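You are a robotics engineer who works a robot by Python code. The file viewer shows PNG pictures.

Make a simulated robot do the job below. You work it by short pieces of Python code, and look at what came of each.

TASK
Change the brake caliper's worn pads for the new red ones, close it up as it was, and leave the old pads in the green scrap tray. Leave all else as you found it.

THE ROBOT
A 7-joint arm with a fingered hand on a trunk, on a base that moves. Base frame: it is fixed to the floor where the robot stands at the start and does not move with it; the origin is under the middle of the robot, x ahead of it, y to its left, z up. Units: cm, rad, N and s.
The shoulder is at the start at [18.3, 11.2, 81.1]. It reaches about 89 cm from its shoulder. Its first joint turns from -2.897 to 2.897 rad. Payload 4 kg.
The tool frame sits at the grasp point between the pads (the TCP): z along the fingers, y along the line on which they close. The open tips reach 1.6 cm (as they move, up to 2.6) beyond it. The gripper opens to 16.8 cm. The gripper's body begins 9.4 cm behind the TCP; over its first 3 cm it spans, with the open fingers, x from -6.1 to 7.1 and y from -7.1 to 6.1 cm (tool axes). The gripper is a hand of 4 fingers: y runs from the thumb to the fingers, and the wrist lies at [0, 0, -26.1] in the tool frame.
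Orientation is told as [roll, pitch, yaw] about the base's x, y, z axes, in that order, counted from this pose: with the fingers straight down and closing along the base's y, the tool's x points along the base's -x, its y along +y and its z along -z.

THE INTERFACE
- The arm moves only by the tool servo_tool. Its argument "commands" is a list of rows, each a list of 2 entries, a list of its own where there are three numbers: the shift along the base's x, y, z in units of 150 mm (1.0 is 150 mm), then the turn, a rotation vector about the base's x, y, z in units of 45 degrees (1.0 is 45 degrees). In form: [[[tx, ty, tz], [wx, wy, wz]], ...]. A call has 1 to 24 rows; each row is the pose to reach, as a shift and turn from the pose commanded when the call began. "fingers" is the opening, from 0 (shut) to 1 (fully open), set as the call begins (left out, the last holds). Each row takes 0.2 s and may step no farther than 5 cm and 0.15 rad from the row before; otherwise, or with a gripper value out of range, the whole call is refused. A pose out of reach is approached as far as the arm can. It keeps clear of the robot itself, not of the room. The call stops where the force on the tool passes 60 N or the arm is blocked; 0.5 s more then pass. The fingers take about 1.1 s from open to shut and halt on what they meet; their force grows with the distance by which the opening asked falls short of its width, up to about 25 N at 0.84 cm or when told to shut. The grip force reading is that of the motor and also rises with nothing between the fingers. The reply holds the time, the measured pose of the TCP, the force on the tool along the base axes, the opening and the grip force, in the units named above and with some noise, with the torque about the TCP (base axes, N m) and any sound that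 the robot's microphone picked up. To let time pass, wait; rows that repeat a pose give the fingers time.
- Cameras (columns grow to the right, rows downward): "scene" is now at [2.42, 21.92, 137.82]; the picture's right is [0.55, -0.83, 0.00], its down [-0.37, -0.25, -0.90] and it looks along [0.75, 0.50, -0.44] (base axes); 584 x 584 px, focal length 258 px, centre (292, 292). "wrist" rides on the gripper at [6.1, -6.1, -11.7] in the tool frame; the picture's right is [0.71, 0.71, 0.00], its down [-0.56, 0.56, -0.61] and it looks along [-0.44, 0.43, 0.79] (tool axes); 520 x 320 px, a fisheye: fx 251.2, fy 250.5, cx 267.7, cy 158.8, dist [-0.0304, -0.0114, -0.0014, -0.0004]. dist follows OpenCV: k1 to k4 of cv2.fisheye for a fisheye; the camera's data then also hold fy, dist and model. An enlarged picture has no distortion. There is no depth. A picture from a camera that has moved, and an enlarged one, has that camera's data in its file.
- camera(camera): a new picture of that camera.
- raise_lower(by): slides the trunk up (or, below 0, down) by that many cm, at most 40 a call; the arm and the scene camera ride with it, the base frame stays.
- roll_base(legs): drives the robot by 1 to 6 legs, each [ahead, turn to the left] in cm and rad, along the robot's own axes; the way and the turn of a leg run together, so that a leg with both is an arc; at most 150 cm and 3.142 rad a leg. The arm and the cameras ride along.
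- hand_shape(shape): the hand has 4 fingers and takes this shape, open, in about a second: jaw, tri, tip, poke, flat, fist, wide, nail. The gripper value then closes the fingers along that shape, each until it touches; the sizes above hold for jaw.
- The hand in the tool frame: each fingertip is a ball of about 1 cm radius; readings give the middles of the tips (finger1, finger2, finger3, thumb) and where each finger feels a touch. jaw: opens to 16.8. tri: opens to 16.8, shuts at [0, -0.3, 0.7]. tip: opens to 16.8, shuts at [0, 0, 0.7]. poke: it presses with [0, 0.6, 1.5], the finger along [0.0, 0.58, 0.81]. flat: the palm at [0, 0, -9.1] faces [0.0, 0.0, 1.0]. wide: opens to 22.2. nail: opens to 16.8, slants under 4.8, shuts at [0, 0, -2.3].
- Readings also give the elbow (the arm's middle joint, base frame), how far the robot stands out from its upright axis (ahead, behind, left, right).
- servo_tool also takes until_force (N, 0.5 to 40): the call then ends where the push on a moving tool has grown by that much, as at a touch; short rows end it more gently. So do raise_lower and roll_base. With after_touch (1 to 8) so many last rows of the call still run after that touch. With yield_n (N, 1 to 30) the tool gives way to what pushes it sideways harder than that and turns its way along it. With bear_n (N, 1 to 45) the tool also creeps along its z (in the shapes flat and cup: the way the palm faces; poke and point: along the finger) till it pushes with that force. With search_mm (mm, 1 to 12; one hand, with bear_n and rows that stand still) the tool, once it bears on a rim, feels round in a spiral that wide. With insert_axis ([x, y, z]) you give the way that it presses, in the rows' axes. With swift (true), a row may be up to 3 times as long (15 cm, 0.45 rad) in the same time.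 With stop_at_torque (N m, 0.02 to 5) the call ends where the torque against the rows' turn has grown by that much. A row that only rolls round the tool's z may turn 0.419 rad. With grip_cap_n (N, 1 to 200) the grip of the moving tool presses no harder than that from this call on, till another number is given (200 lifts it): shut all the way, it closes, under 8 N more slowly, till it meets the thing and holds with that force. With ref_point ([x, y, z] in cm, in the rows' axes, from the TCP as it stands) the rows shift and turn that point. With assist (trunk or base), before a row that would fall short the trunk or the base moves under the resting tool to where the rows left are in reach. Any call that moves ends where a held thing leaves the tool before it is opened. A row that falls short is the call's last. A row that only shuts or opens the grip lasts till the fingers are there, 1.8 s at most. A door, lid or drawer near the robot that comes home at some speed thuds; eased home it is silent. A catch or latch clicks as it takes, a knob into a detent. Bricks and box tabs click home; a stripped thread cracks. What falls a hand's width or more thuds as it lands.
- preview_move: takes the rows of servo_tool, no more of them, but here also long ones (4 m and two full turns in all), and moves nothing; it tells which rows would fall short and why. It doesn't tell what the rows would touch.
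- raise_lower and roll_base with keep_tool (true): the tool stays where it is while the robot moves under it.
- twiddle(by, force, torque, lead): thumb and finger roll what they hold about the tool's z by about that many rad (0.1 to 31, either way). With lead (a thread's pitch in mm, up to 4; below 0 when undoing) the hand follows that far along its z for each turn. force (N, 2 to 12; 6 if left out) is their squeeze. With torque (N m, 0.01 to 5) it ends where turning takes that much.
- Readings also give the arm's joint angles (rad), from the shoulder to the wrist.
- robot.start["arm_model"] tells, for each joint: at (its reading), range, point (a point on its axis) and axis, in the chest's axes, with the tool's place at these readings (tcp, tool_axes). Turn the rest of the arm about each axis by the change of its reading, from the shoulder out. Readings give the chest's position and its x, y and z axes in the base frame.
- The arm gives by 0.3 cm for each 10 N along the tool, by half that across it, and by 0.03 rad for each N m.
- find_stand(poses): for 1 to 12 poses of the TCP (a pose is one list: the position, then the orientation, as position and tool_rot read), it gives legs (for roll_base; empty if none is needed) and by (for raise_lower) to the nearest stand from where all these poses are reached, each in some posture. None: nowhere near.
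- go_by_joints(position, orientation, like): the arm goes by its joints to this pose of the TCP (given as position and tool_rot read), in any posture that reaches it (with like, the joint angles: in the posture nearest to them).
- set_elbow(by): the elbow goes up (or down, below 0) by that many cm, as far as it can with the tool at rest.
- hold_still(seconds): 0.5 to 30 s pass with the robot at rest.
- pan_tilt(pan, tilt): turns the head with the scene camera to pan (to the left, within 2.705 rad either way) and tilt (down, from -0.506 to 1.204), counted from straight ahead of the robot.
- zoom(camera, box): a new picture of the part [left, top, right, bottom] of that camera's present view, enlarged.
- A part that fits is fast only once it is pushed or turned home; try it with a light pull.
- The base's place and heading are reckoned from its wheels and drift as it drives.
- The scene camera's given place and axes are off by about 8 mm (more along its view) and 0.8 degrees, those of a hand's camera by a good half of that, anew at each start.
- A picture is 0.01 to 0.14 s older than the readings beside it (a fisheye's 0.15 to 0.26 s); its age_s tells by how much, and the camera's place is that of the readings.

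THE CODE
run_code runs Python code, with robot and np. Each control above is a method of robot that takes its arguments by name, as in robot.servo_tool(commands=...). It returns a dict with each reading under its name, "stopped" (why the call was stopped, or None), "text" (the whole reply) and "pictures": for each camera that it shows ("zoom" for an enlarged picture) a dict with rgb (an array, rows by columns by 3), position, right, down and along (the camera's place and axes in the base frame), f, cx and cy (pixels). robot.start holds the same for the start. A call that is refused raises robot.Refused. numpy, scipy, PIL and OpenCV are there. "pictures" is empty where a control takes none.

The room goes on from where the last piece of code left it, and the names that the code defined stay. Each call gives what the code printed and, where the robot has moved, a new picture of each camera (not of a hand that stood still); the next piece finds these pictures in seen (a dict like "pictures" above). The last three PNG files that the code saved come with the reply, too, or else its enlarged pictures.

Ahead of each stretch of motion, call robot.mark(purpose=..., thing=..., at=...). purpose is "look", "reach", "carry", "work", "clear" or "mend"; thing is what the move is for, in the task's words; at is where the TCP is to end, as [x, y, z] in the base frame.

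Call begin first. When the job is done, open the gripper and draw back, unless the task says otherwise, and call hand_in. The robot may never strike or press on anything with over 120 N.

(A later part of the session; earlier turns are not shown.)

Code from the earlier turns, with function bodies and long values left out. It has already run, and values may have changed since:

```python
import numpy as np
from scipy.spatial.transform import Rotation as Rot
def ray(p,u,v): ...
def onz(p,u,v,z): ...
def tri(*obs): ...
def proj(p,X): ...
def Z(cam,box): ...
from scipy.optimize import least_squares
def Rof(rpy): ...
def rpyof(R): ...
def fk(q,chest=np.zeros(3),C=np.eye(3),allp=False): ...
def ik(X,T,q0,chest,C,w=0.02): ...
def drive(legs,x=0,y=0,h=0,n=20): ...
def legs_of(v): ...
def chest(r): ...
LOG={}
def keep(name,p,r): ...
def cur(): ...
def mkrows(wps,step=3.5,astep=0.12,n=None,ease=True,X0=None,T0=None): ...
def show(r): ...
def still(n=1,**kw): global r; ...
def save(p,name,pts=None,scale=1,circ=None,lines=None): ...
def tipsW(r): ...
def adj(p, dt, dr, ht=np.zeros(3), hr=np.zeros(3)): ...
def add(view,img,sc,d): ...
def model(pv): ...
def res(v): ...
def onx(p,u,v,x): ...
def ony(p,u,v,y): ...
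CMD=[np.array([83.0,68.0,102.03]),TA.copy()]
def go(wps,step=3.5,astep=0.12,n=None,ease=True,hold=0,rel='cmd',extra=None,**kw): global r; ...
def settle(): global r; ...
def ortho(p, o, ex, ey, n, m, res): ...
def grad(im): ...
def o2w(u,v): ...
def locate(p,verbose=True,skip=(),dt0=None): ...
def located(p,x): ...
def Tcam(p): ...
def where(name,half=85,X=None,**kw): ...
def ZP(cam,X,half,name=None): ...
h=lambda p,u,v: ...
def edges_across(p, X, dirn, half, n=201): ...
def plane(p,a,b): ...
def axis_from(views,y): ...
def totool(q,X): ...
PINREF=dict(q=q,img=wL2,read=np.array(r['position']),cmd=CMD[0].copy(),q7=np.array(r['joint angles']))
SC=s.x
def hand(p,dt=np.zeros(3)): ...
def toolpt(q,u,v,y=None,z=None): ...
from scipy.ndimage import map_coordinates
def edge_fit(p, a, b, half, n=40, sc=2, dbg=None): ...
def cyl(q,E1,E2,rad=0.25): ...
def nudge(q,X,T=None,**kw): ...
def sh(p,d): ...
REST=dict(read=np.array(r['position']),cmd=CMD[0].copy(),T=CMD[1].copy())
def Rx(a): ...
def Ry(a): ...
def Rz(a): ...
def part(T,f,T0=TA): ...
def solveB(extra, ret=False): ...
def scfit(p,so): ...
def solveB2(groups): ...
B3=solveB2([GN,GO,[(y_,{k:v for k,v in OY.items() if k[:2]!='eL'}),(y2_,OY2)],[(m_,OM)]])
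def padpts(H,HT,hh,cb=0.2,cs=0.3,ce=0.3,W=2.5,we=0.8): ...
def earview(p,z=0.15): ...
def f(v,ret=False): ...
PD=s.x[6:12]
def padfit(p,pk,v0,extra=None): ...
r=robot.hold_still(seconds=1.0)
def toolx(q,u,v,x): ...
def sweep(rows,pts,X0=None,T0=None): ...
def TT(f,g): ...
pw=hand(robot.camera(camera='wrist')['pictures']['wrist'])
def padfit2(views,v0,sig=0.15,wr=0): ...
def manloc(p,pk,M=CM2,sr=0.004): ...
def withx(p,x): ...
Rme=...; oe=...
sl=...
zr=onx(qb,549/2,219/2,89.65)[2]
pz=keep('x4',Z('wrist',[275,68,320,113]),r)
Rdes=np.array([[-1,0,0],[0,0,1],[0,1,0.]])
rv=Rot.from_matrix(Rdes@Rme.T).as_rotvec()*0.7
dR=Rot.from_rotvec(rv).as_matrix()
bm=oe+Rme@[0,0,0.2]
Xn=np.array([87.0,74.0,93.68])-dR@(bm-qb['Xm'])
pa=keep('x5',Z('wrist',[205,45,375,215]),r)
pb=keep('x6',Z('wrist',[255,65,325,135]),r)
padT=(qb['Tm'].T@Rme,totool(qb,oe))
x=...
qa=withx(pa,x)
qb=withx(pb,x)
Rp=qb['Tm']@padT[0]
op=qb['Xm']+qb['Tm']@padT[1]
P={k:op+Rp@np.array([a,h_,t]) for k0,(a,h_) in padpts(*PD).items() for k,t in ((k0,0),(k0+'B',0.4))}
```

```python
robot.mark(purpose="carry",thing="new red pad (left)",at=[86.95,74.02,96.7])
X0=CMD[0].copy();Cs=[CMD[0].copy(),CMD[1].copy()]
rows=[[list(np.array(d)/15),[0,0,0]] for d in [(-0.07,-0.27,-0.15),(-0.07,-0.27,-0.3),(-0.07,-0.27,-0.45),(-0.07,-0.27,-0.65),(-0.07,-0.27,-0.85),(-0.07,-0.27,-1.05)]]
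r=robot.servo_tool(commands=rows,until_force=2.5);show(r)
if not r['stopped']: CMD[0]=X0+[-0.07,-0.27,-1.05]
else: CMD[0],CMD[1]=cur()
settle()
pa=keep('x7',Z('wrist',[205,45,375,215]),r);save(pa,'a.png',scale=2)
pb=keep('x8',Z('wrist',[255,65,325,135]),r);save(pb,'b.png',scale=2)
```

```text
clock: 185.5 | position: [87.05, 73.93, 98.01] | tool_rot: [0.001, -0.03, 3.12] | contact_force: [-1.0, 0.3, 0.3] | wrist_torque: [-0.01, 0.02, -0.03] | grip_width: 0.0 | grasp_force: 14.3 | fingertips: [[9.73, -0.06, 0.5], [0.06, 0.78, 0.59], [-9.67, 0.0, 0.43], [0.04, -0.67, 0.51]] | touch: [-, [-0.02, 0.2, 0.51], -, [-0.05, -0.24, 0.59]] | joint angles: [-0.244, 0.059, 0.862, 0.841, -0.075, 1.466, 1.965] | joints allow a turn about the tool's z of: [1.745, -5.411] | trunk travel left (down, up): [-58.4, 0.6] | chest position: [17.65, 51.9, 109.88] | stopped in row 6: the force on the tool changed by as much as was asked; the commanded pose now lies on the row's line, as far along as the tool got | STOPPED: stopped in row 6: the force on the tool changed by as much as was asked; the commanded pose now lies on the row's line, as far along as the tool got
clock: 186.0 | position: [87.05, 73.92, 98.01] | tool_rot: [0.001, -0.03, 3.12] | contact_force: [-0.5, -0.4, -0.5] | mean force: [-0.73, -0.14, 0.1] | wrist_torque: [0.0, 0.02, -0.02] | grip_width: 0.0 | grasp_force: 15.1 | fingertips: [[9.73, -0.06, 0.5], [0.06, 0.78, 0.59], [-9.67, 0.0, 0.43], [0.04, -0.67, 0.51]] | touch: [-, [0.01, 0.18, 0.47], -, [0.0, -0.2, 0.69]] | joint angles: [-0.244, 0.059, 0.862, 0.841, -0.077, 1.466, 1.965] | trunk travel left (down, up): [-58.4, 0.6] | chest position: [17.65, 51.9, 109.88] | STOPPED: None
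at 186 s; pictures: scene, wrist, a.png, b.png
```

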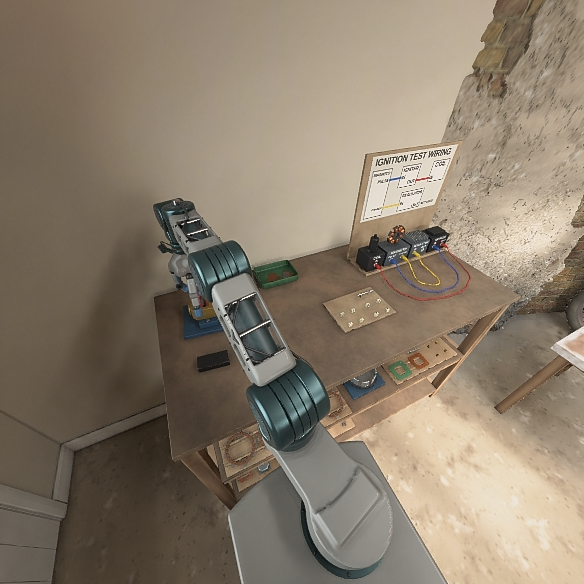

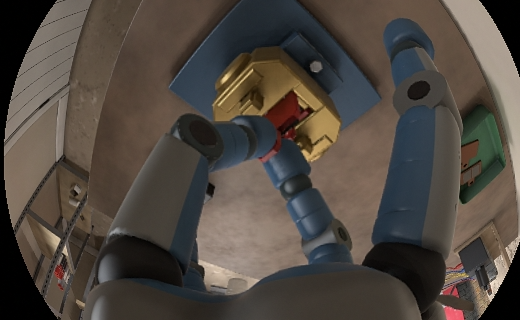

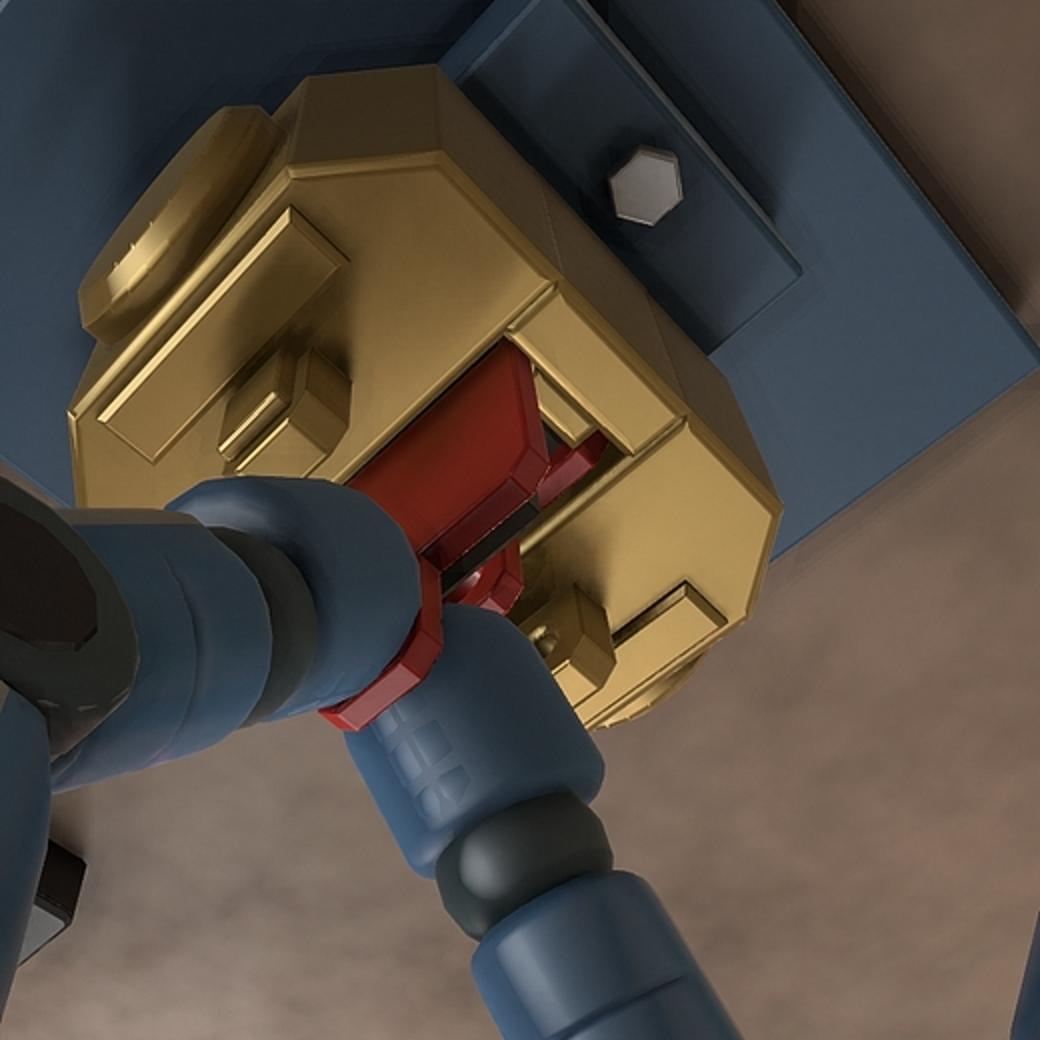

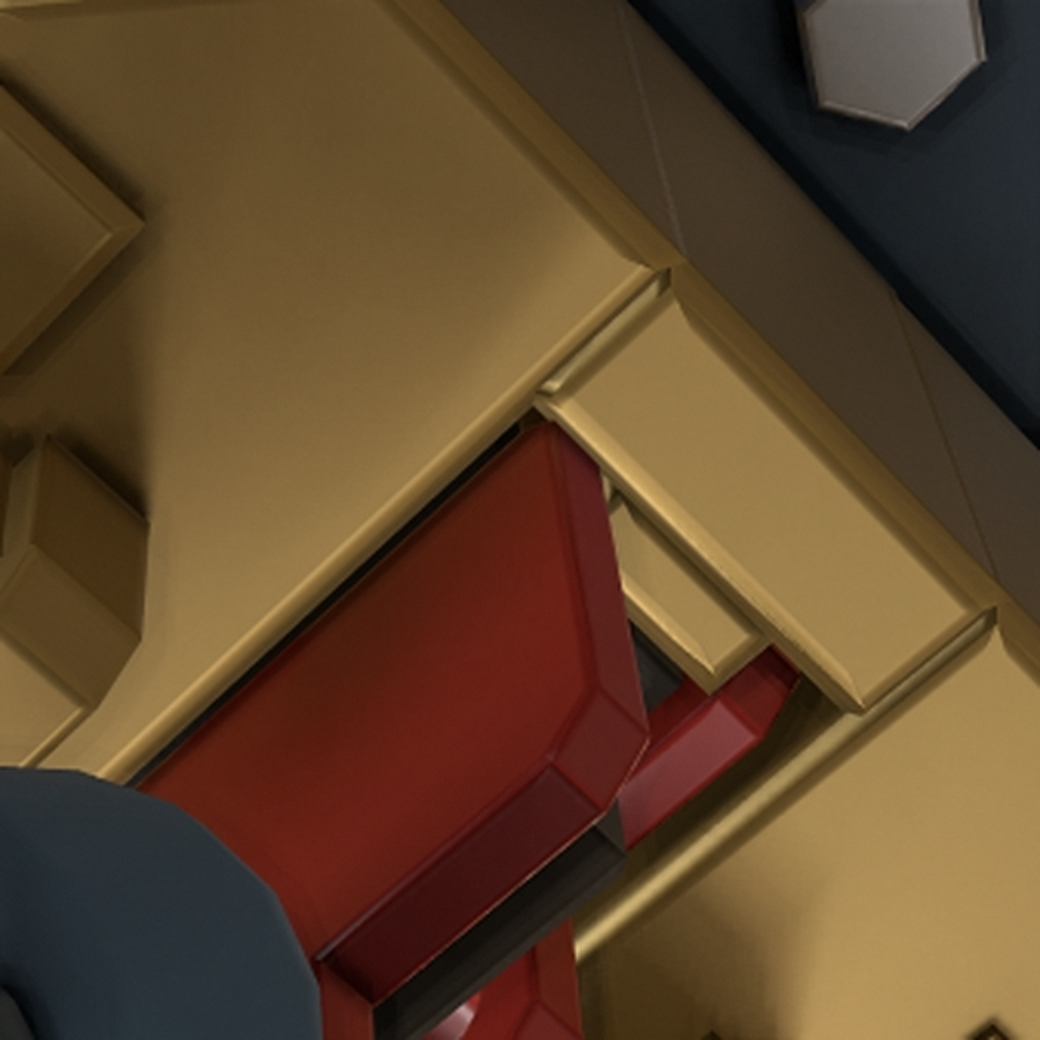

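```python
X0=CMD[0].copy()
ds=[(-0.2,0.04,-0.03),(-0.2,0.04,-0.25),(-0.2,0.04,-0.55),(-0.2,0.04,-0.9),(-0.2,0.04,-1.25),(-0.2,0.04,-1.55)]
r=robot.servo_tool(commands=[[list(np.array(d)/15),[0,0,0]] for d in ds],until_force=4);show(r)
if not r['stopped']: CMD[0]=X0+ds[-1]
else: CMD[0],CMD[1]=cur()
settle()
pa=keep('x9',Z('wrist',[205,45,375,215]),r);save(pa,'a.png',scale=2)
pb=keep('y0',Z('wrist',[255,75,325,145]),r);save(pb,'b.png',scale=2)
```

```text
clock: 187.6 | position: [86.83, 73.99, 96.28] | tool_rot: [0.001, -0.03, 3.12] | contact_force: [0.4, 0.3, -1.0] | wrist_torque: [0.0, 0.0, -0.01] | grip_width: 0.0 | grasp_force: 14.5 | fingertips: [[9.73, -0.06, 0.5], [0.06, 0.78, 0.59], [-9.67, 0.0, 0.43], [0.04, -0.67, 0.51]] | touch: [-, [-0.02, 0.24, 0.44], -, [-0.01, -0.24, 0.69]] | joint angles: [-0.248, 0.058, 0.855, 0.911, -0.049, 1.403, 1.943] | joints allow a turn about the tool's z of: [1.047, -5.585] | trunk travel left (down, up): [-58.4, 0.6] | chest position: [17.67, 51.9, 109.88] | STOPPED: None
clock: 188.1 | position: [86.82, 73.99, 96.3] | tool_rot: [0.001, -0.03, 3.12] | contact_force: [-0.3, 0.6, -1.2] | mean force: [-0.26, -0.06, -0.89] | wrist_torque: [-0.01, -0.02, -0.02] | grip_width: 0.0 | grasp_force: 14.1 | fingertips: [[9.73, -0.06, 0.5], [0.06, 0.78, 0.59], [-9.67, 0.0, 0.43], [0.04, -0.67, 0.51]] | touch: [-, [-0.03, 0.21, 0.49], -, [-0.03, -0.16, 0.62]] | joint angles: [-0.248, 0.058, 0.855, 0.911, -0.047, 1.403, 1.941] | trunk travel left (down, up): [-58.4, 0.6] | chest position: [17.66, 51.9, 109.88] | STOPPED: None
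at 188 s; pictures: scene, wrist, a.png, b.png
```

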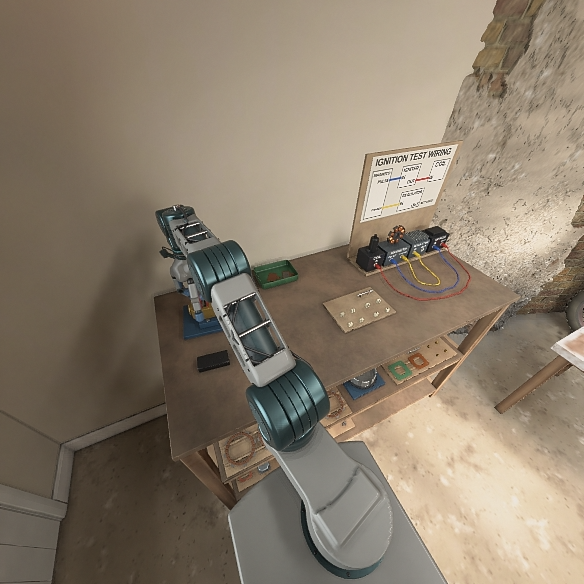

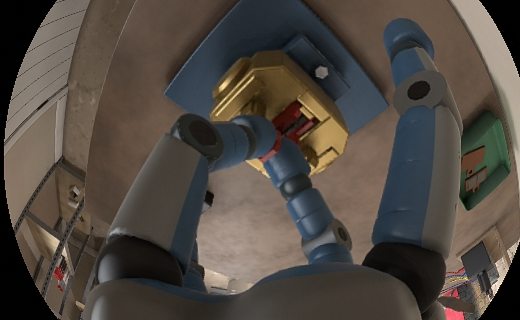

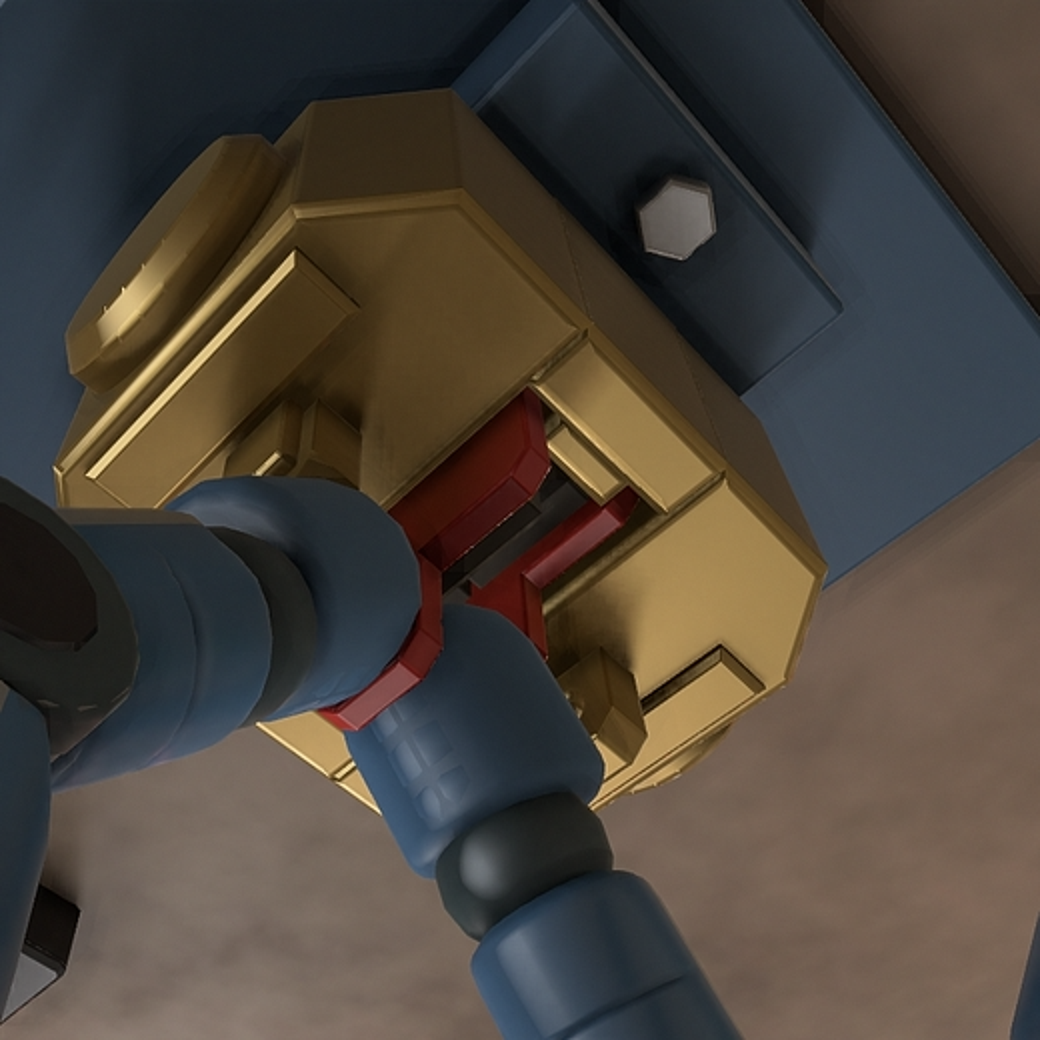

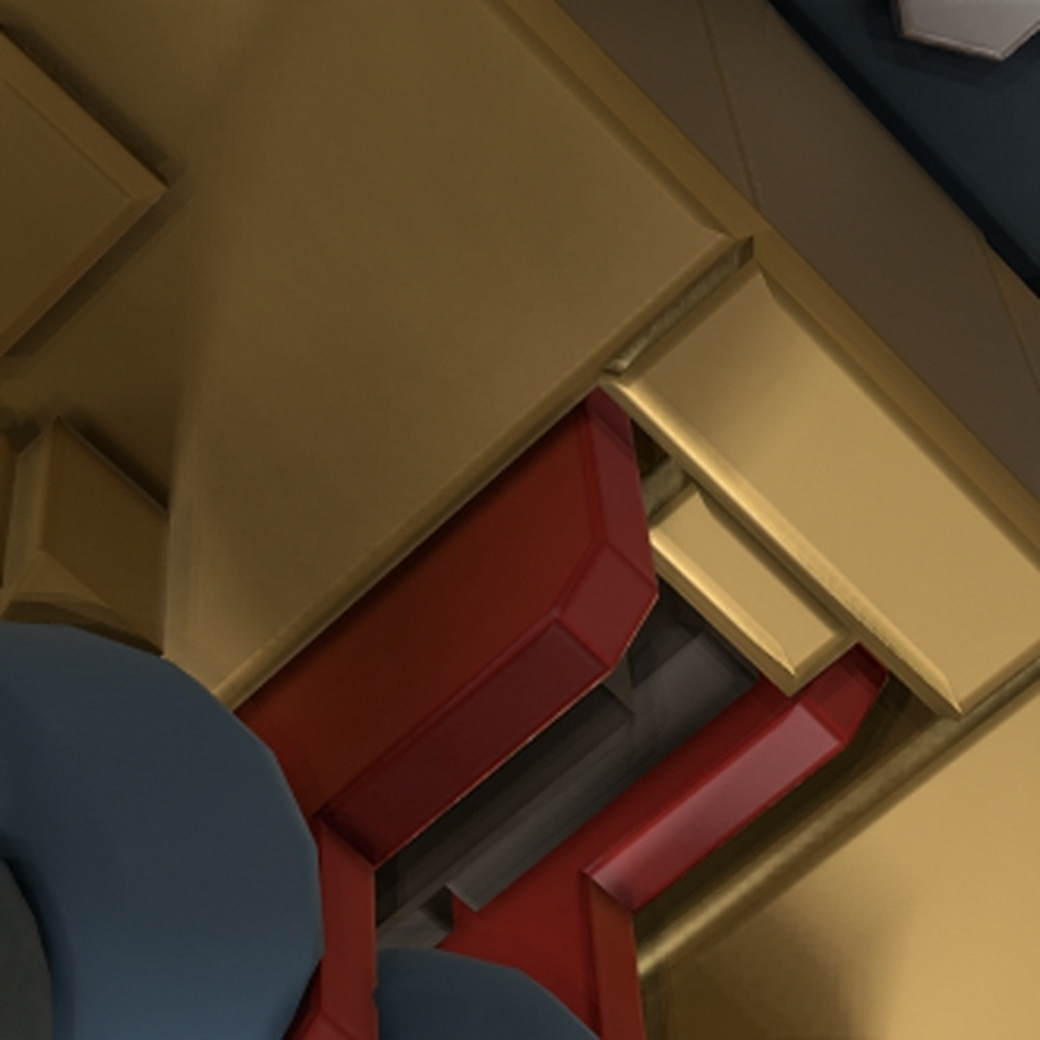

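```python
robot.mark(purpose="clear",thing="new red pad (left)",at=(CMD[0]+[0,-0.3,2.0]).round(2).tolist())
X0=CMD[0].copy()
ds=[(0,0,0.1),(0,0,0.25),(0,0,0.35),(0,0,0.6),(0,-0.1,1.2),(0,-0.3,2.0)]
r=robot.servo_tool(commands=[[list(np.array(d)/15),[0,0,0]] for d in ds],fingers=0.07);show(r)
if not r['stopped']: CMD[0]=X0+ds[-1]
else: CMD[0],CMD[1]=cur()
settle()
pa=keep('y1',Z('wrist',[205,45,375,215]),r);save(pa,'a.png',scale=2)
pb=keep('y2',Z('wrist',[245,80,325,160]),r);save(pb,'b.png',scale=2)
```

```text
clock: 189.9 | position: [86.94, 73.53, 98.38] | tool_rot: [0.001, -0.03, 3.12] | contact_force: [0.0, 0.3, -0.4] | wrist_torque: [-0.01, -0.02, 0.02] | grip_width: 1.33 | grasp_force: 0.0 | fingertips: [[12.43, -0.03, -1.15], [0.03, 1.59, 0.54], [-12.4, 0.06, -1.24], [-0.07, -1.55, 0.7]] | joint angles: [-0.243, 0.063, 0.848, 0.852, -0.075, 1.47, 1.96] | joints allow a turn about the tool's z of: [1.745, -5.411] | trunk travel left (down, up): [-58.4, 0.6] | chest position: [17.66, 51.9, 109.88] | STOPPED: None
clock: 190.4 | position: [86.92, 73.55, 98.37] | tool_rot: [0.001, -0.03, 3.12] | contact_force: [0.7, -0.5, -0.6] | mean force: [-0.45, 0.02, 0.01] | wrist_torque: [-0.02, -0.02, 0.02] | grip_width: 1.33 | grasp_force: 0.1 | fingertips: [[12.43, -0.03, -1.15], [0.03, 1.59, 0.54], [-12.4, 0.06, -1.24], [-0.07, -1.55, 0.7]] | joint angles: [-0.243, 0.063, 0.848, 0.852, -0.077, 1.47, 1.96] | trunk travel left (down, up): [-58.4, 0.6] | chest position: [17.66, 51.9, 109.88] | STOPPED: None
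at 190 s; pictures: scene, wrist, a.png, b.png
```

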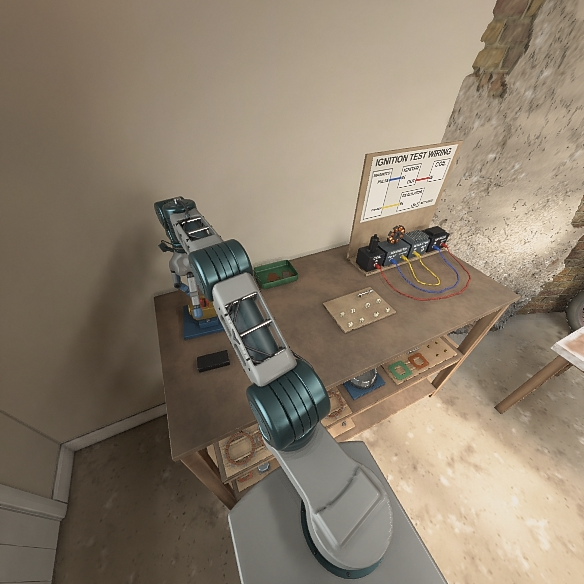

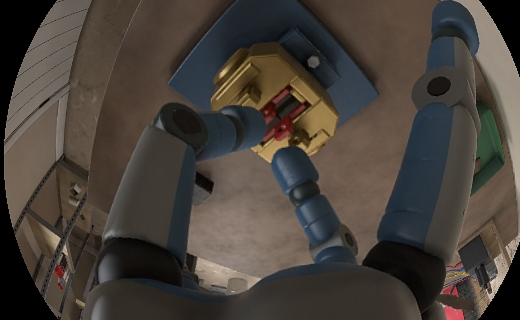

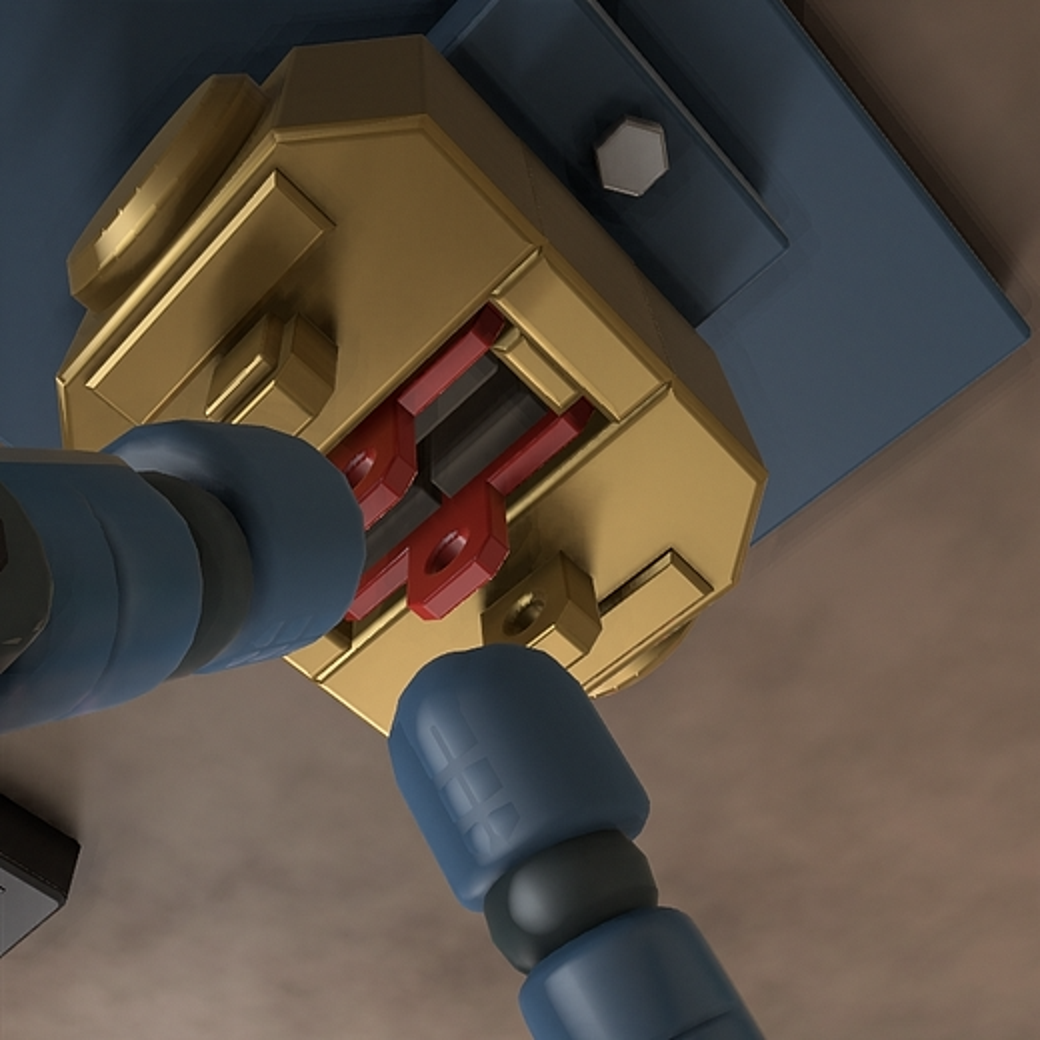

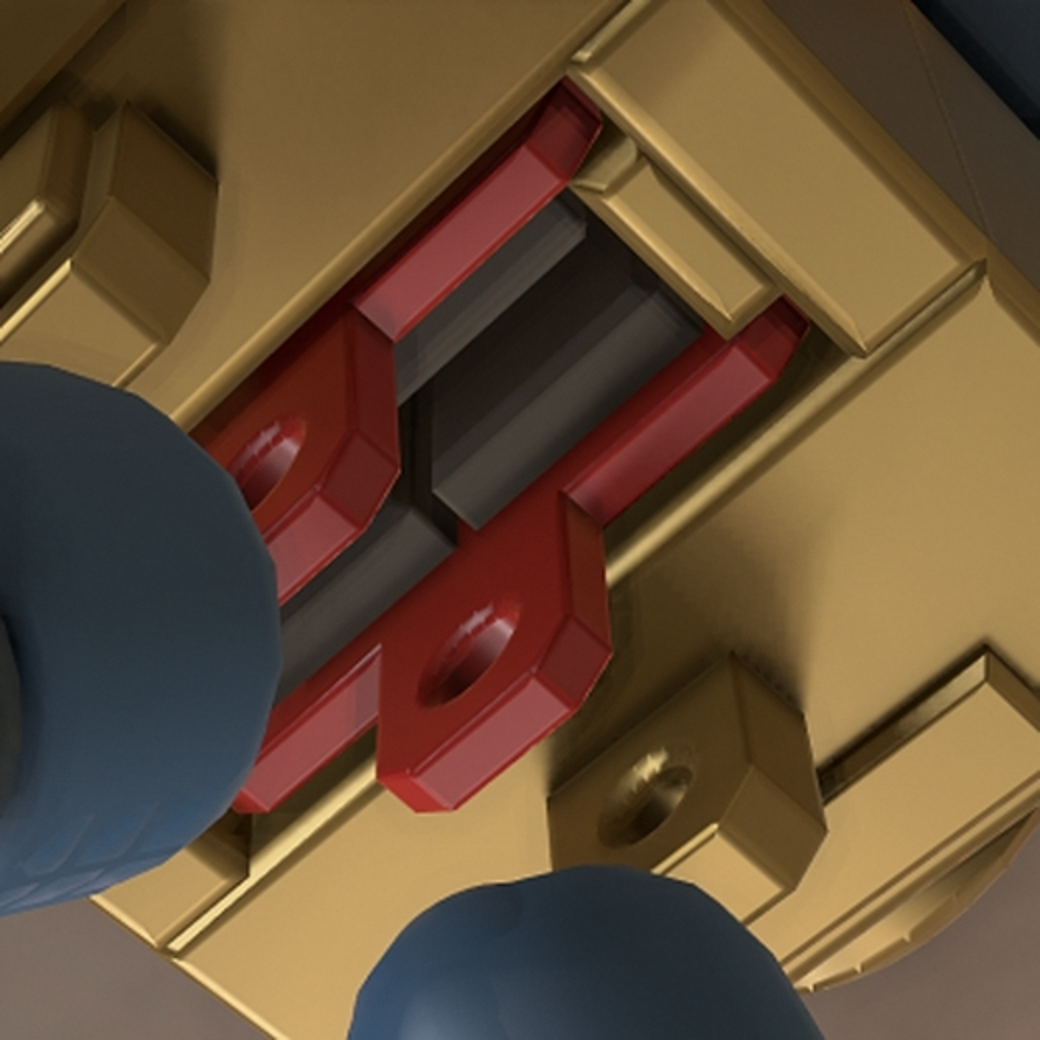

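```python
x=manloc(pa,dict(LB=(276,137),BL=(424,124),BR=(763,472),RB=(738,583),LF=(60,381),boltB=(632,157),sLB=(542,249),sRB=(671,386),RF=(389,737)) )
qa=withx(pa,x);qb=withx(pb,x);print(qa['Xm'],rpyof(qa['Tm']))
print('holes on x=87:',[onx(qb,u/2,v/2,87.0).round(2) for u,v in [(262,462),(470,651),(646,797)]])
print('lug hole on y=70.78',ony(qb,646/2,797/2,70.78))
for nm,pk in dict(L=dict(s3B=(563,79),s4B=(525,144),s3=(603,123),s4=(568,181),eb2B=(353,303),eb2=(394,343),e4B=(353,427),e4=(399,468),e3B=(317,487),e3=(361,528),holeB=(262,462)),
                  R=dict(s3=(779,298),s3B=(807,325),s4=(733,344),s4B=(775,382),eb2=(561,491),eb2B=(603,526),e4=(568,614),e4B=(612,653),e3=(533,673),e3B=(574,711),e2=(411,772),e2B=(453,811),e1=(378,773),hole=(470,651),eb1=(381,646))).items():
    R0=Rdes.astype(float).copy();o0=np.array([87,73.8,89.8])
    if nm=='R':
        R0=np.array([[1,0,0],[0,0,-1],[0,1,0.]]);o0=np.array([87,72.25,89.8]);sw={'1':'3','3':'1','2':'4','4':'2'}
        m={'s3':'s1','s4':'s2','eb2':'eb1','eb1':'eb2','e4':'e1','e3':'e2','e2':'e3','e1':'e4','hole':'hole'}
        pk={m[k.rstrip('B')]+('B' if k.endswith('B') else ''):v for k,v in pk.items()}
    W_,Rm_,o_=padfit(qb,pk,(o0,R0),extra=lambda v,W,Rm:np.r_[100*v[3:6],(W['hole'][0]-87.0)/0.03])
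    print(nm,'hole',((W_['hole']+W_['holeB'])/2).round(2),'ear top',W_['e2'].round(2))
print(REST,PINREF if not isinstance(PINREF,dict) else {k:v for k,v in PINREF.items() if k!='rgb'})
```

```text
manloc [ 0.144  0.26  -0.002 -0.003 -0.     0.002] {'LB': [-0.4, 0.3], 'BL': [-0.0, 0.0], 'BR': [0.1, 2.7], 'RB': [-1.7, 0.2], 'LF': [1.2, -0.4], 'boltB': [0.3, -0.2], 'sLB': [-0.5, -1.1], 'sRB': [-0.2, -2.4], 'RF': [64.1, 2.2]}
[87.106 73.721 98.664] [ 0.006 -0.03   3.121]
holes on x=87: [array([87.  , 74.13, 94.15]), array([87.  , 72.41, 94.27]), array([87.  , 70.83, 94.2 ])]
lug hole on y=70.78 [86.967 70.78  94.124]
padfit [-0.05  -0.027  0.019  0.009 -0.     0.005] 1.4832701719123595
L hole [86.95 73.94 94.19] ear top [86.44 73.73 94.99]
padfit [-0.109 -0.103 -0.215 -0.026 -0.005  0.002] 1.2640493524709218
R hole [86.87 72.06 93.95] ear top [87.37 72.28 94.76]
{'read': array([80.8 , 11.85, 87.65]), 'cmd': array([80.81, 11.92, 87.56]), 'T': array([[-0.125,  0.992, -0.002],
       [ 0.992,  0.125,  0.005],
       [ 0.005, -0.001, -1.   ]])} {'q': {'position': array([ 80.788,  73.755, 106.316]), 'right': array([0.704, 0.71 , 0.002]), 'down': array([ 0.561, -0.558,  0.612]), 'along': array([ 0.436, -0.43 , -0.791]), 'f': 594.4, 'cx': 38.8, 'cy': 488.6, 'age_s': 0.201, 'rgb': array([[[ 53,  68,  84],
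        [ 51,  66,  83],
        [ 50,  65,  82],
        ...,
        [ 64,  51,  39],
        [ 64,  50,  38],
        [ 65,  52,  40]],

       [[ 53,  67,  84],
        [ 53,  67,  83],
        [ 52,  67,  83],
        ...,
        [ 65,  52,  40],
        [ 67,  53,  41],
        [ 67,  53,  41]],

       [[ 53,  67,  83],
        [ 52,  66,  82],
        [ 52,  67,  83],
        ...,
        [ 66,  53,  41],
        [ 65,  52,  40],
        [ 66,  53,  41]],

       ...,

       [[113,  93,  74],
        [113,  92,  74],
        [114,  92,  75],
        ...,
        [ 65,  90, 114],
        [ 66,  91, 115],
        [ 65,  89, 113]],

       [[113,  91,  72],
        [113,  91,  73],
        [114,  92,  75],
        ...,
        [ 66,  91, 114],
        [ 65,  90, 114],
        [ 65,  89, 114]],

       [[116,  92,  74],
        [115,  92,  75],
        [115,  93,  76],
        ...,
        [ 66,  90, 114],
        [ 66,  90, 115],
        [ 64,  89, 113]]], shape=(520, 520, 3), dtype=uint8), 'tcp': array([86.92, 67.63, 94.37]), 'T': array([[-0.002,  1.   ,  0.003],
       [ 1.   ,  0.002,  0.002],
       [ 0.002,  0.003, -1.   ]]), 'tips': array([[ 12.02,   0.04,  -1.  ],
       [  0.07,   1.33,   0.66],
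       [-12.1 ,   0.02,  -0.98],
       [ -0.02,  -1.14,   0.67]]), 'q': array([ 0.297, -0.552,  0.808,  0.953,  0.   ,  1.379,  0.367]), 'chest': array([ 17.62,  51.86, 106.71]), 'Xm': array([87.026, 67.77 , 94.915]), 'Tm': array([[-0.003,  1.   ,  0.002],
       [ 1.   ,  0.003,  0.002],
       [ 0.002,  0.002, -1.   ]]), 'x': array([ 0.128,  0.035,  0.046,  0.   , -0.   ,  0.002])}, 'img': {'position': array([ 80.66,  73.72, 106.27]), 'right': array([0.706, 0.708, 0.003]), 'down': array([ 0.557, -0.558,  0.615]), 'along': array([ 0.437, -0.433, -0.789]), 'f': 1116.9, 'cx': 169.7, 'cy': 357.3, 'age_s': 0.201, 'rgb': array([[[ 56,  71,  86],
        [ 57,  71,  87],
        [ 57,  71,  86],
        ...,
        [ 74,  65,  57],
        [ 75,  64,  57],
        [ 77,  66,  60]],

       [[ 57,  71,  86],
        [ 56,  70,  85],
        [ 57,  71,  86],
        ...,
        [ 73,  65,  57],
        [ 77,  67,  59],
        [ 77,  67,  59]],

       [[ 58,  72,  86],
        [ 56,  70,  85],
        [ 56,  71,  86],
        ...,
        [ 76,  68,  60],
        [ 76,  68,  60],
        [ 80,  71,  63]],

       ...,

       [[109,  88,  74],
        [109,  87,  74],
        [110,  89,  74],
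        ...,
        [ 98,  79,  65],
        [ 99,  79,  66],
        [ 98,  79,  65]],

       [[109,  88,  74],
        [108,  87,  74],
        [109,  88,  74],
        ...,
        [ 98,  78,  65],
        [100,  80,  66],
        [ 98,  79,  65]],

       [[108,  87,  74],
        [109,  89,  75],
        [108,  88,  74],
        ...,
        [ 98,  78,  64],
        [100,  80,  66],
        [ 98,  79,  65]]], shape=(520, 520, 3), dtype=uint8), 'tcp': array([86.92, 67.63, 94.37]), 'T': array([[-0.002,  1.   ,  0.003],
       [ 1.   ,  0.002,  0.002],
       [ 0.002,  0.003, -1.   ]]), 'tips': array([[ 12.02,   0.04,  -1.  ],
       [  0.07,   1.33,   0.66],
       [-12.1 ,   0.02,  -0.98],
       [ -0.02,  -1.14,   0.67]]), 'q': array([ 0.297, -0.552,  0.808,  0.953,  0.   ,  1.379,  0.367]), 'chest': array([ 17.62,  51.86, 106.71])}, 'read': array([86.92, 67.63, 94.37]), 'cmd': array([86.9 , 67.62, 94.4 ]), 'q7': array([ 0.297, -0.552,  0.808,  0.953,  0.   ,  1.379,  0.367])}
at 190 s; pictures: none, as the robot has not moved
```

```python
ps=ZP('scene',np.array([81,8,86.5]),36,'sp');print(SC if 'SC' in globals() else None)
th=np.radians(10)
TP=REST['T']@Ry(th)
if TP[2,0]<0: TP=REST['T']@Ry(-th)
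print(TP.round(3))
Xr=REST['read']+REST['T']@[0,0,0.68]-TP@[0,0,0.68]
f3=[Xr+TP@np.array(v) for v in ([-12.3,0,-1.2],[-10,0,0.4],[12.3,0,-1.2])];print(Xr,np.round(f3,1))
save(ps,'a.png',pts=[[f[0],f[1],85.3] for f in f3[:2]]+[[80.1,17,87.1],[80.7,13.4,87.1]],scale=2)
```

```text
[ 1.279 -1.083 -0.184 -0.012  0.005  0.006]
[[-0.123  0.992 -0.023]
 [ 0.976  0.125  0.177]
 [ 0.179 -0.001 -0.984]]
[80.815 11.733 87.639] [[82.4 -0.5 86.6]
 [82.   2.  85.5]
 [79.3 23.5 91. ]]
at 190 s; pictures: a.png
```

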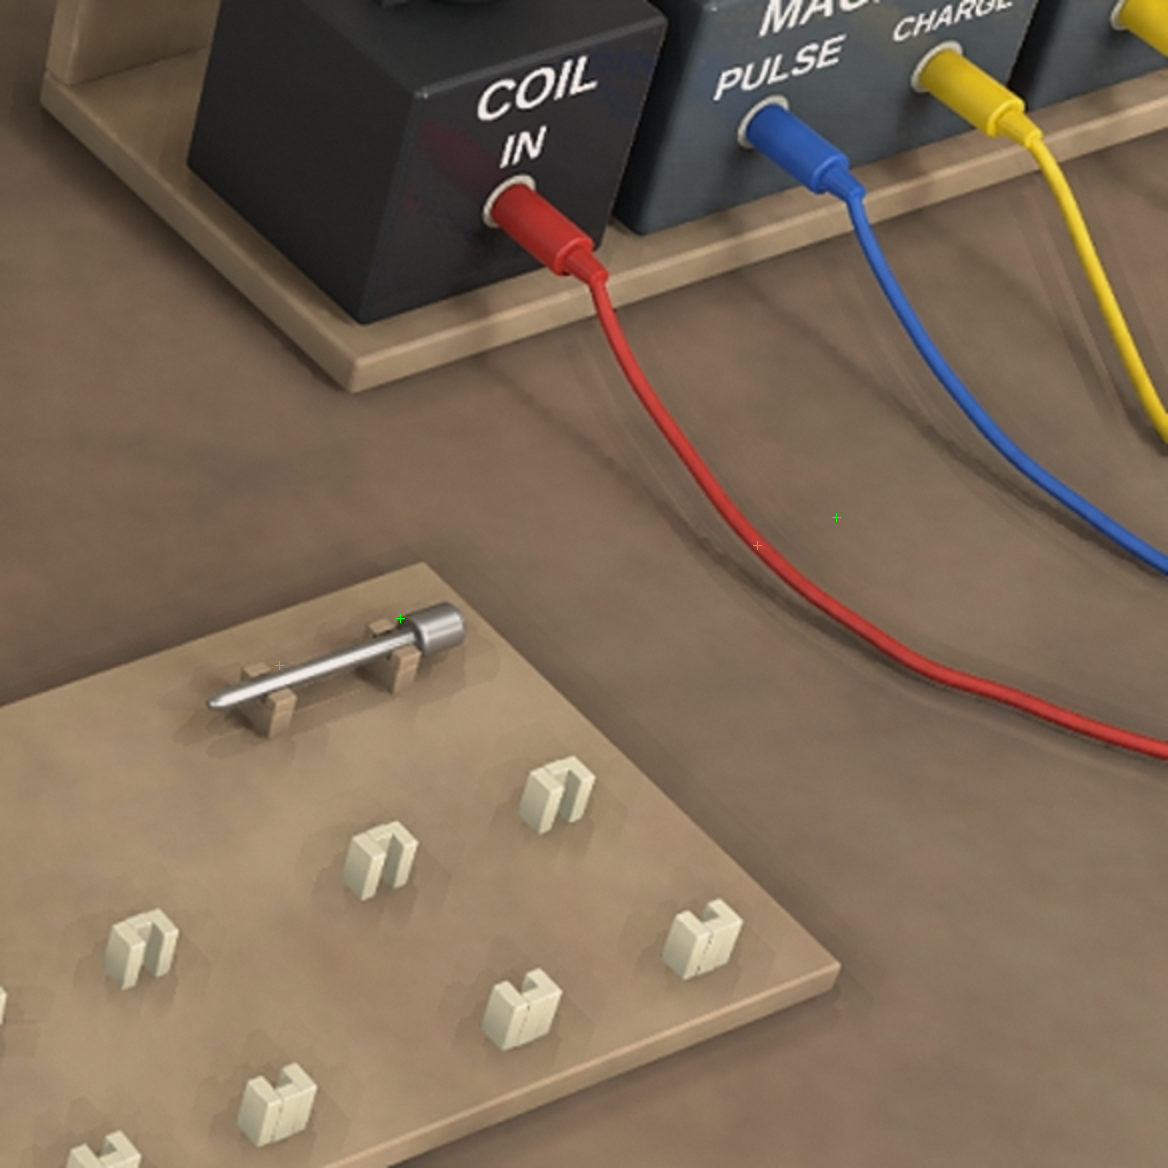

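```python
sc=adj(ps,SC[:3],SC[3:])
# refine with board points
so=[(B3['bFR']+[0,0,0.08],(840,966)),(np.array([80.15,17.0,87.15]),(266,684)),(np.array([80.7,13.4,87.15]),(390,641))]
f=lambda y:np.r_[np.concatenate([proj(adj(ps,y[:3],y[3:]),X)[0]-np.array(uv)/2 for X,uv in so]),(y[:3]-SC[:3])/0.3,(y[3:]-SC[3:])/0.003]
s=least_squares(f,SC,loss='soft_l1');sc=adj(ps,s.x[:3],s.x[3:]);print(s.fun[:6].round(1))
def redness(p,uv):
    im=p['rgb'].astype(float);g=im[...,0]-0.5*(im[...,1]+im[...,2])-0.35*im[...,0]
    return map_coordinates(g,[uv[:,1]-.5,uv[:,0]-.5],order=1,cval=-99)
for u,v in [(598,285),(625,365),(680,450),(757,548),(840,615),(930,670)]:
    zs=np.arange(85,90,0.05);Ps=np.array([onz(sc,u/2,v/2,z) for z in zs]);rd=redness(pw,proj(pw,Ps));i=rd.argmax()
    print((u,v),Ps[i].round(1),round(rd[i]),proj(pw,Ps[i])[0].round())
save(pw,'a.png',scale=2)
```

```text
[ 0.1  0.1 -0.1  0.5 -0.1 -0.4]
(598, 285) [89.6  2.8 88.8] 55 [511. 133.]
(625, 365) [87.6  2.9 87.7] 48 [495. 135.]
(680, 450) [85.7  2.  86.2] 11 [476. 141.]
(757, 548) [81.9  2.3 86.2] -41 [451. 158.]
(840, 615) [80.2  0.6 85. ] -62 [435. 168.]
(930, 670) [74.1  3.7 89.5] -49 [396. 212.]
at 190 s; pictures: a.png
```

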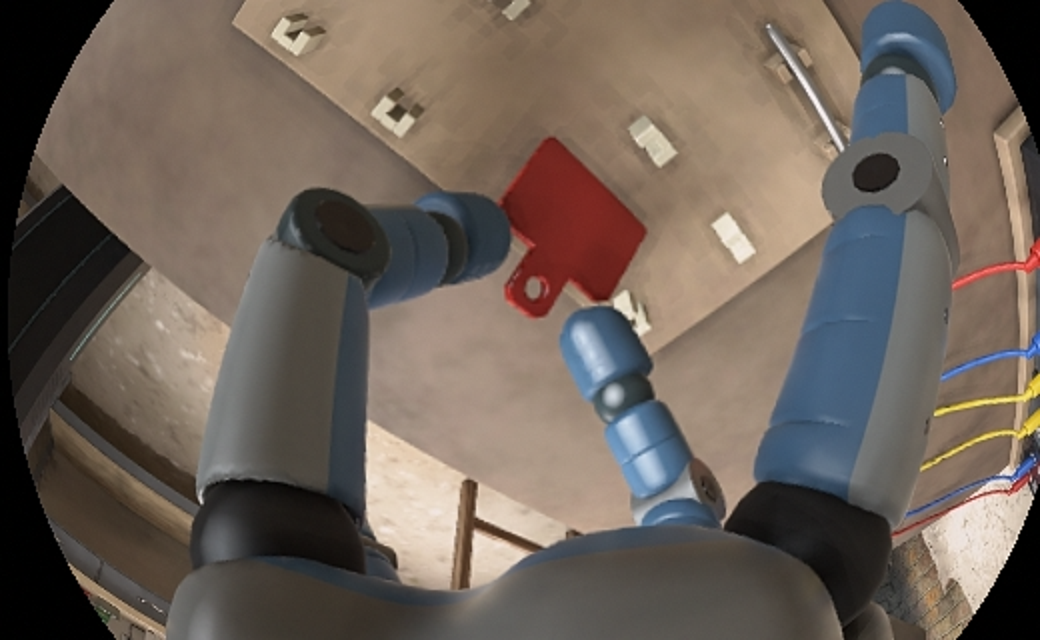

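```python
th=np.radians(9);TP=REST['T']@Ry(th)
if TP[2,0]<0: TP=REST['T']@Ry(-th)
Xr=REST['read']+REST['T']@[0,0,0.68]-TP@[0,0,0.68]
Xh=Xr-2.3*TP[:,2];print(Xh)
robot.mark(purpose="reach",thing="retaining pin",at=Xr.round(2).tolist())
wps=[(CMD[0]+[-0.6,-6,0.8],part(TP,0.08,CMD[1])),(np.array([81.3,20,94.8]),part(TP,0.9,CMD[1])),(Xh,TP)]
rows=mkrows(wps,3.8,0.125,None,True,*CMD);print(len(rows))
S=sweep(rows,[[0,0,1.8],[12.3,0,0],[-12.3,0,0]]);print(S.round(1).reshape(len(S),-1)[[0,1,2,3,-8,-7,-6,-5,-4,-3,-2,-1]])
t=robot.preview_move(commands=rows)['text'];print(t)
```

```text
[80.862 11.377 89.911]
21
[[86.6 71.6 97.  98.9 71.9 98.5 74.3 71.3 99.1]
 [86.4 69.2 97.4 98.7 70.2 98.9 74.1 68.2 99.4]
 [86.1 66.6 97.5 98.3 68.3 99.1 74.  64.8 99.4]
 [85.8 63.7 97.4 97.8 66.4 99.1 73.8 61.  99.3]
 [82.  29.4 94.6 85.5 40.9 97.9 78.5 17.5 94.9]
 [81.7 26.2 94.1 84.2 38.  97.5 79.3 14.  94.3]
 [81.5 23.2 93.6 83.  35.1 97.1 80.1 10.9 93.7]
 [81.3 20.4 93.  81.9 32.3 96.6 80.7  8.  93. ]
 [81.1 17.8 92.2 81.1 29.7 95.8 81.2  5.4 92.1]
 [81.  15.5 90.8 80.4 27.4 94.5 81.7  3.1 90.7]
 [80.9 13.5 89.4 79.8 25.3 93.1 82.1  1.1 89.2]
 [80.8 11.7 88.1 79.3 23.4 91.9 82.4 -0.7 87.9]]
would fall short: row 17, 18, 19, 20, 21 (row 17: the arm can't take that pose from this posture; short by 3.0 cm and 0.07 rad; no clear posture reaches the last pose from here; it does with the base 10.0 cm ahead and 0.0 to the left; it does with the tool turned by [-0.157, -0.209, -0.035] rad about the base axes; with assist the robot looks for a place from which the rows are in reach)
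fingertips at the last pose, as now bent (base frame): [[79.3, 23.3, 93.0], [82.5, 11.6, 89.3], [82.5, -1.0, 89.1], [79.3, 11.2, 89.2]]
at 190 s; pictures: scene, wrist
```

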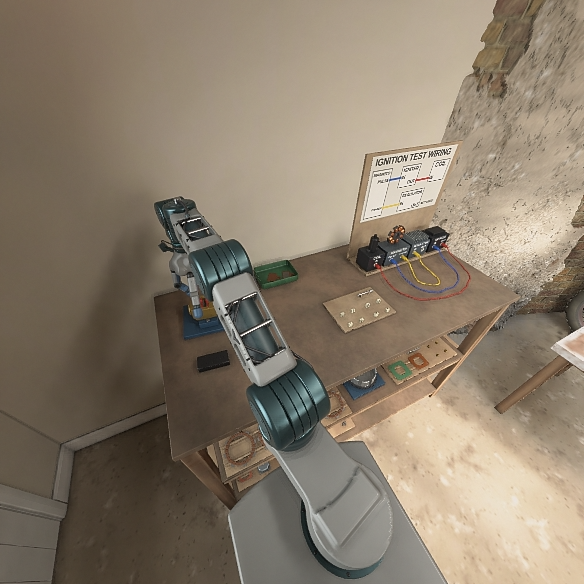

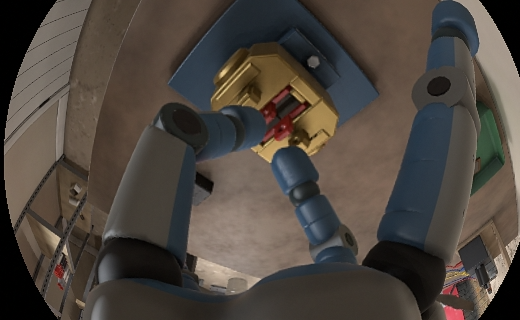

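```python
for k in LOG:
    if 'tcp' in LOG[k] and LOG[k]['tcp'][1]<15 and LOG[k]['tcp'][0]>78: print(k,LOG[k]['tcp'],LOG[k]['q'],LOG[k]['chest'])
print([j.get('range') for j in robot.start['arm_model']['joints']] if 'joints' in robot.start['arm_model'] else robot.start['arm_model'])
def TPin(th,ro): return REST['T']@Rx(np.radians(ro))@Ry(-np.radians(th)) if (REST['T']@Ry(-0.1))[2,0]>0 else REST['T']@Rx(np.radians(ro))@Ry(np.radians(th))
for th_,ro in [(0,0),(5,0),(9,-6),(9,-10),(9,-14),(9,-18),(7,-8),(9,10)]:
    T=TPin(th_,ro);X=REST['read']+REST['T']@[0,0,0.68]-T@[0,0,0.68]
    wps=[(CMD[0]+[-0.6,-6,0.8],part(T,0.08,CMD[1])),(np.array([80.3,20,94.8]),part(T,0.9,CMD[1])),(X-2.3*T[:,2],T),(X,T)]
    print(th_,ro,T[:,2].round(2),robot.preview_move(commands=mkrows(wps,3.8,0.125,None,True,*CMD))['text'].split('\n')[0][:150],ik(X,T,np.array(r['joint angles']),*chest(r)))
```

```text
wN [80.82 14.01 97.48] [ 0.812 -0.133  1.023  0.457 -0.068  1.658 -0.644] [ 17.63  51.94 106.83]
sN [80.82 14.01 97.48] [ 0.812 -0.133  1.023  0.457 -0.068  1.658 -0.644] [ 17.63  51.94 106.83]
wN1 [80.82 14.01 97.48] [ 0.812 -0.133  1.023  0.457 -0.068  1.658 -0.644] [ 17.63  51.94 106.83]
wN2 [80.82 14.01 97.48] [ 0.812 -0.133  1.023  0.457 -0.068  1.658 -0.644] [ 17.63  51.94 106.83]
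wN3 [80.82 14.01 97.48] [ 0.812 -0.133  1.023  0.457 -0.068  1.658 -0.644] [ 17.63  51.94 106.83]
sP [80.82 14.01 97.48] [ 0.812 -0.133  1.023  0.457 -0.068  1.658 -0.644] [ 17.63  51.94 106.83]
wO3 [80.63 12.16 89.91] [ 0.805 -0.096  1.058  0.653 -0.014  1.436 -0.712] [ 17.69  51.91 106.73]
wO2 [80.63 12.16 89.91] [ 0.805 -0.096  1.058  0.653 -0.014  1.436 -0.712] [ 17.69  51.91 106.73]
wP3 [80.82 11.98 87.94] [ 0.803 -0.093  1.093  0.654 -0.01   1.4   -0.716] [ 17.69  51.91 106.73]
wQ3 [80.8  11.85 87.65] [ 0.806 -0.094  1.089  0.672 -0.01   1.382 -0.717] [ 17.69  51.91 106.73]
wQ4 [80.8  11.85 87.65] [ 0.806 -0.094  1.089  0.672 -0.01   1.382 -0.717] [ 17.69  51.91 106.73]
wQ5 [80.8  11.85 87.65] [ 0.806 -0.094  1.089  0.672 -0.01   1.382 -0.717] [ 17.69  51.91 106.73]
wR3 [80.76 11.85 87.63] [ 0.806 -0.096  1.089  0.674 -0.009  1.384 -0.717] [ 17.69  51.9  106.73]
{'at': [-0.74072, -1.34582, 0.03299, 1.12434, 0.00279, 1.98426, 0.51313], 'range': [[-2.86234, 2.86234], [-2.35619, 2.35619], [-1.46608, 2.05949], [0.03491, 2.56563], [-1.46608, 1.46608], [-2.00713, 2.00713], [-3.00197, 3.00197]], 'point': [[6.0, -0.01, -15.97], [18.25, 11.19, -7.97], [18.25, 11.19, 0.01], [16.05, 15.06, 26.1], [7.21, 30.65, 37.9], [3.85, 36.63, 40.9], [3.84, 36.62, 33.9]], 'axis': [[0.0, 0.0002, -1.0], [0.0, 0.0002, -1.0], [-0.8699, -0.4932, -0.0001], [-0.8699, -0.4932, -0.0001], [-0.1981, 0.3496, -0.9157], [-0.8712, -0.4909, 0.0011], [-0.001, -0.0005, -1.0]], 'slides': [False, False, False, False, False, False, False], 'tcp': [3.83, 36.62, 14.83], 'tool_axes': [[-1.0, 0.0001, 0.001], [0.0001, 1.0, -0.0005], [-0.001, -0.0005, -1.0]]}
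0 0 [-0.  0. -1.] every row is in reach (array([ 0.668,  0.086,  1.122,  0.722, -0.011,  1.301, -0.757]), np.float64(0.00010602871701437801))
5 0 [-0.01  0.09 -1.  ] would fall short: row 19, 20, 21, 22 (row 19: the arm can't take that pose from this posture; short by 2.0 cm and 0.035 rad; no clear posture reaches  (array([ 0.747,  0.062,  1.244,  0.502, -0.406,  1.434, -0.421]), np.float64(0.807036868713528))
9 -6 [ 0.08  0.17 -0.98] would fall short: row 19, 20, 21, 22 (row 19: the arm can't take that pose from this posture; short by 3.4 cm and 0.07 rad; no clear posture reaches t (array([ 0.816,  0.067,  1.202,  0.608, -0.698,  1.299, -0.224]), np.float64(1.3684240114892599))
9 -10 [ 0.15  0.18 -0.97] would fall short: row 19, 20, 21, 22 (row 19: the arm can't take that pose from this posture; short by 1.0 cm and 0.017 rad; no clear posture reaches  (array([ 0.849,  0.061,  1.205,  0.614, -0.784,  1.239, -0.18 ]), np.float64(0.6871161265437921))
9 -14 [ 0.22  0.19 -0.96] would fall short: row 21 (row 21: the arm can't take that pose from this posture; short by 1.7 cm and 0.017 rad; another posture of the arm reaches th (array([ 0.862,  0.082,  1.224,  0.592, -0.879,  1.188, -0.133]), np.float64(0.0008571765378857614))
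9 -18 [ 0.28  0.2  -0.94] every row is in reach (array([ 0.724,  0.314,  1.349,  0.372, -1.155,  1.185,  0.053]), np.float64(4.023687804570337e-05))
7 -8 [ 0.12  0.14 -0.98] would fall short: row 20, 21, 22 (row 20: the arm can't take that pose from this posture; short by 2.4 cm and 0.035 rad; no clear posture reaches the  (array([ 0.824,  0.061,  1.207,  0.594, -0.702,  1.281, -0.226]), np.float64(0.2956001123456906))
9 10 [-0.19  0.14 -0.97] would fall short: row 14, 15, 16, 17, 18, 19, 20, 21, 22 (row 14: the arm can't take that pose from this posture; short by 1.1 cm and 0.035 rad; no cl (array([ 0.73 ,  0.001,  1.375,  0.261,  0.005,  1.668, -0.736]), np.float64(3.5522759944693187))
at 190 s; pictures: scene, wrist
```

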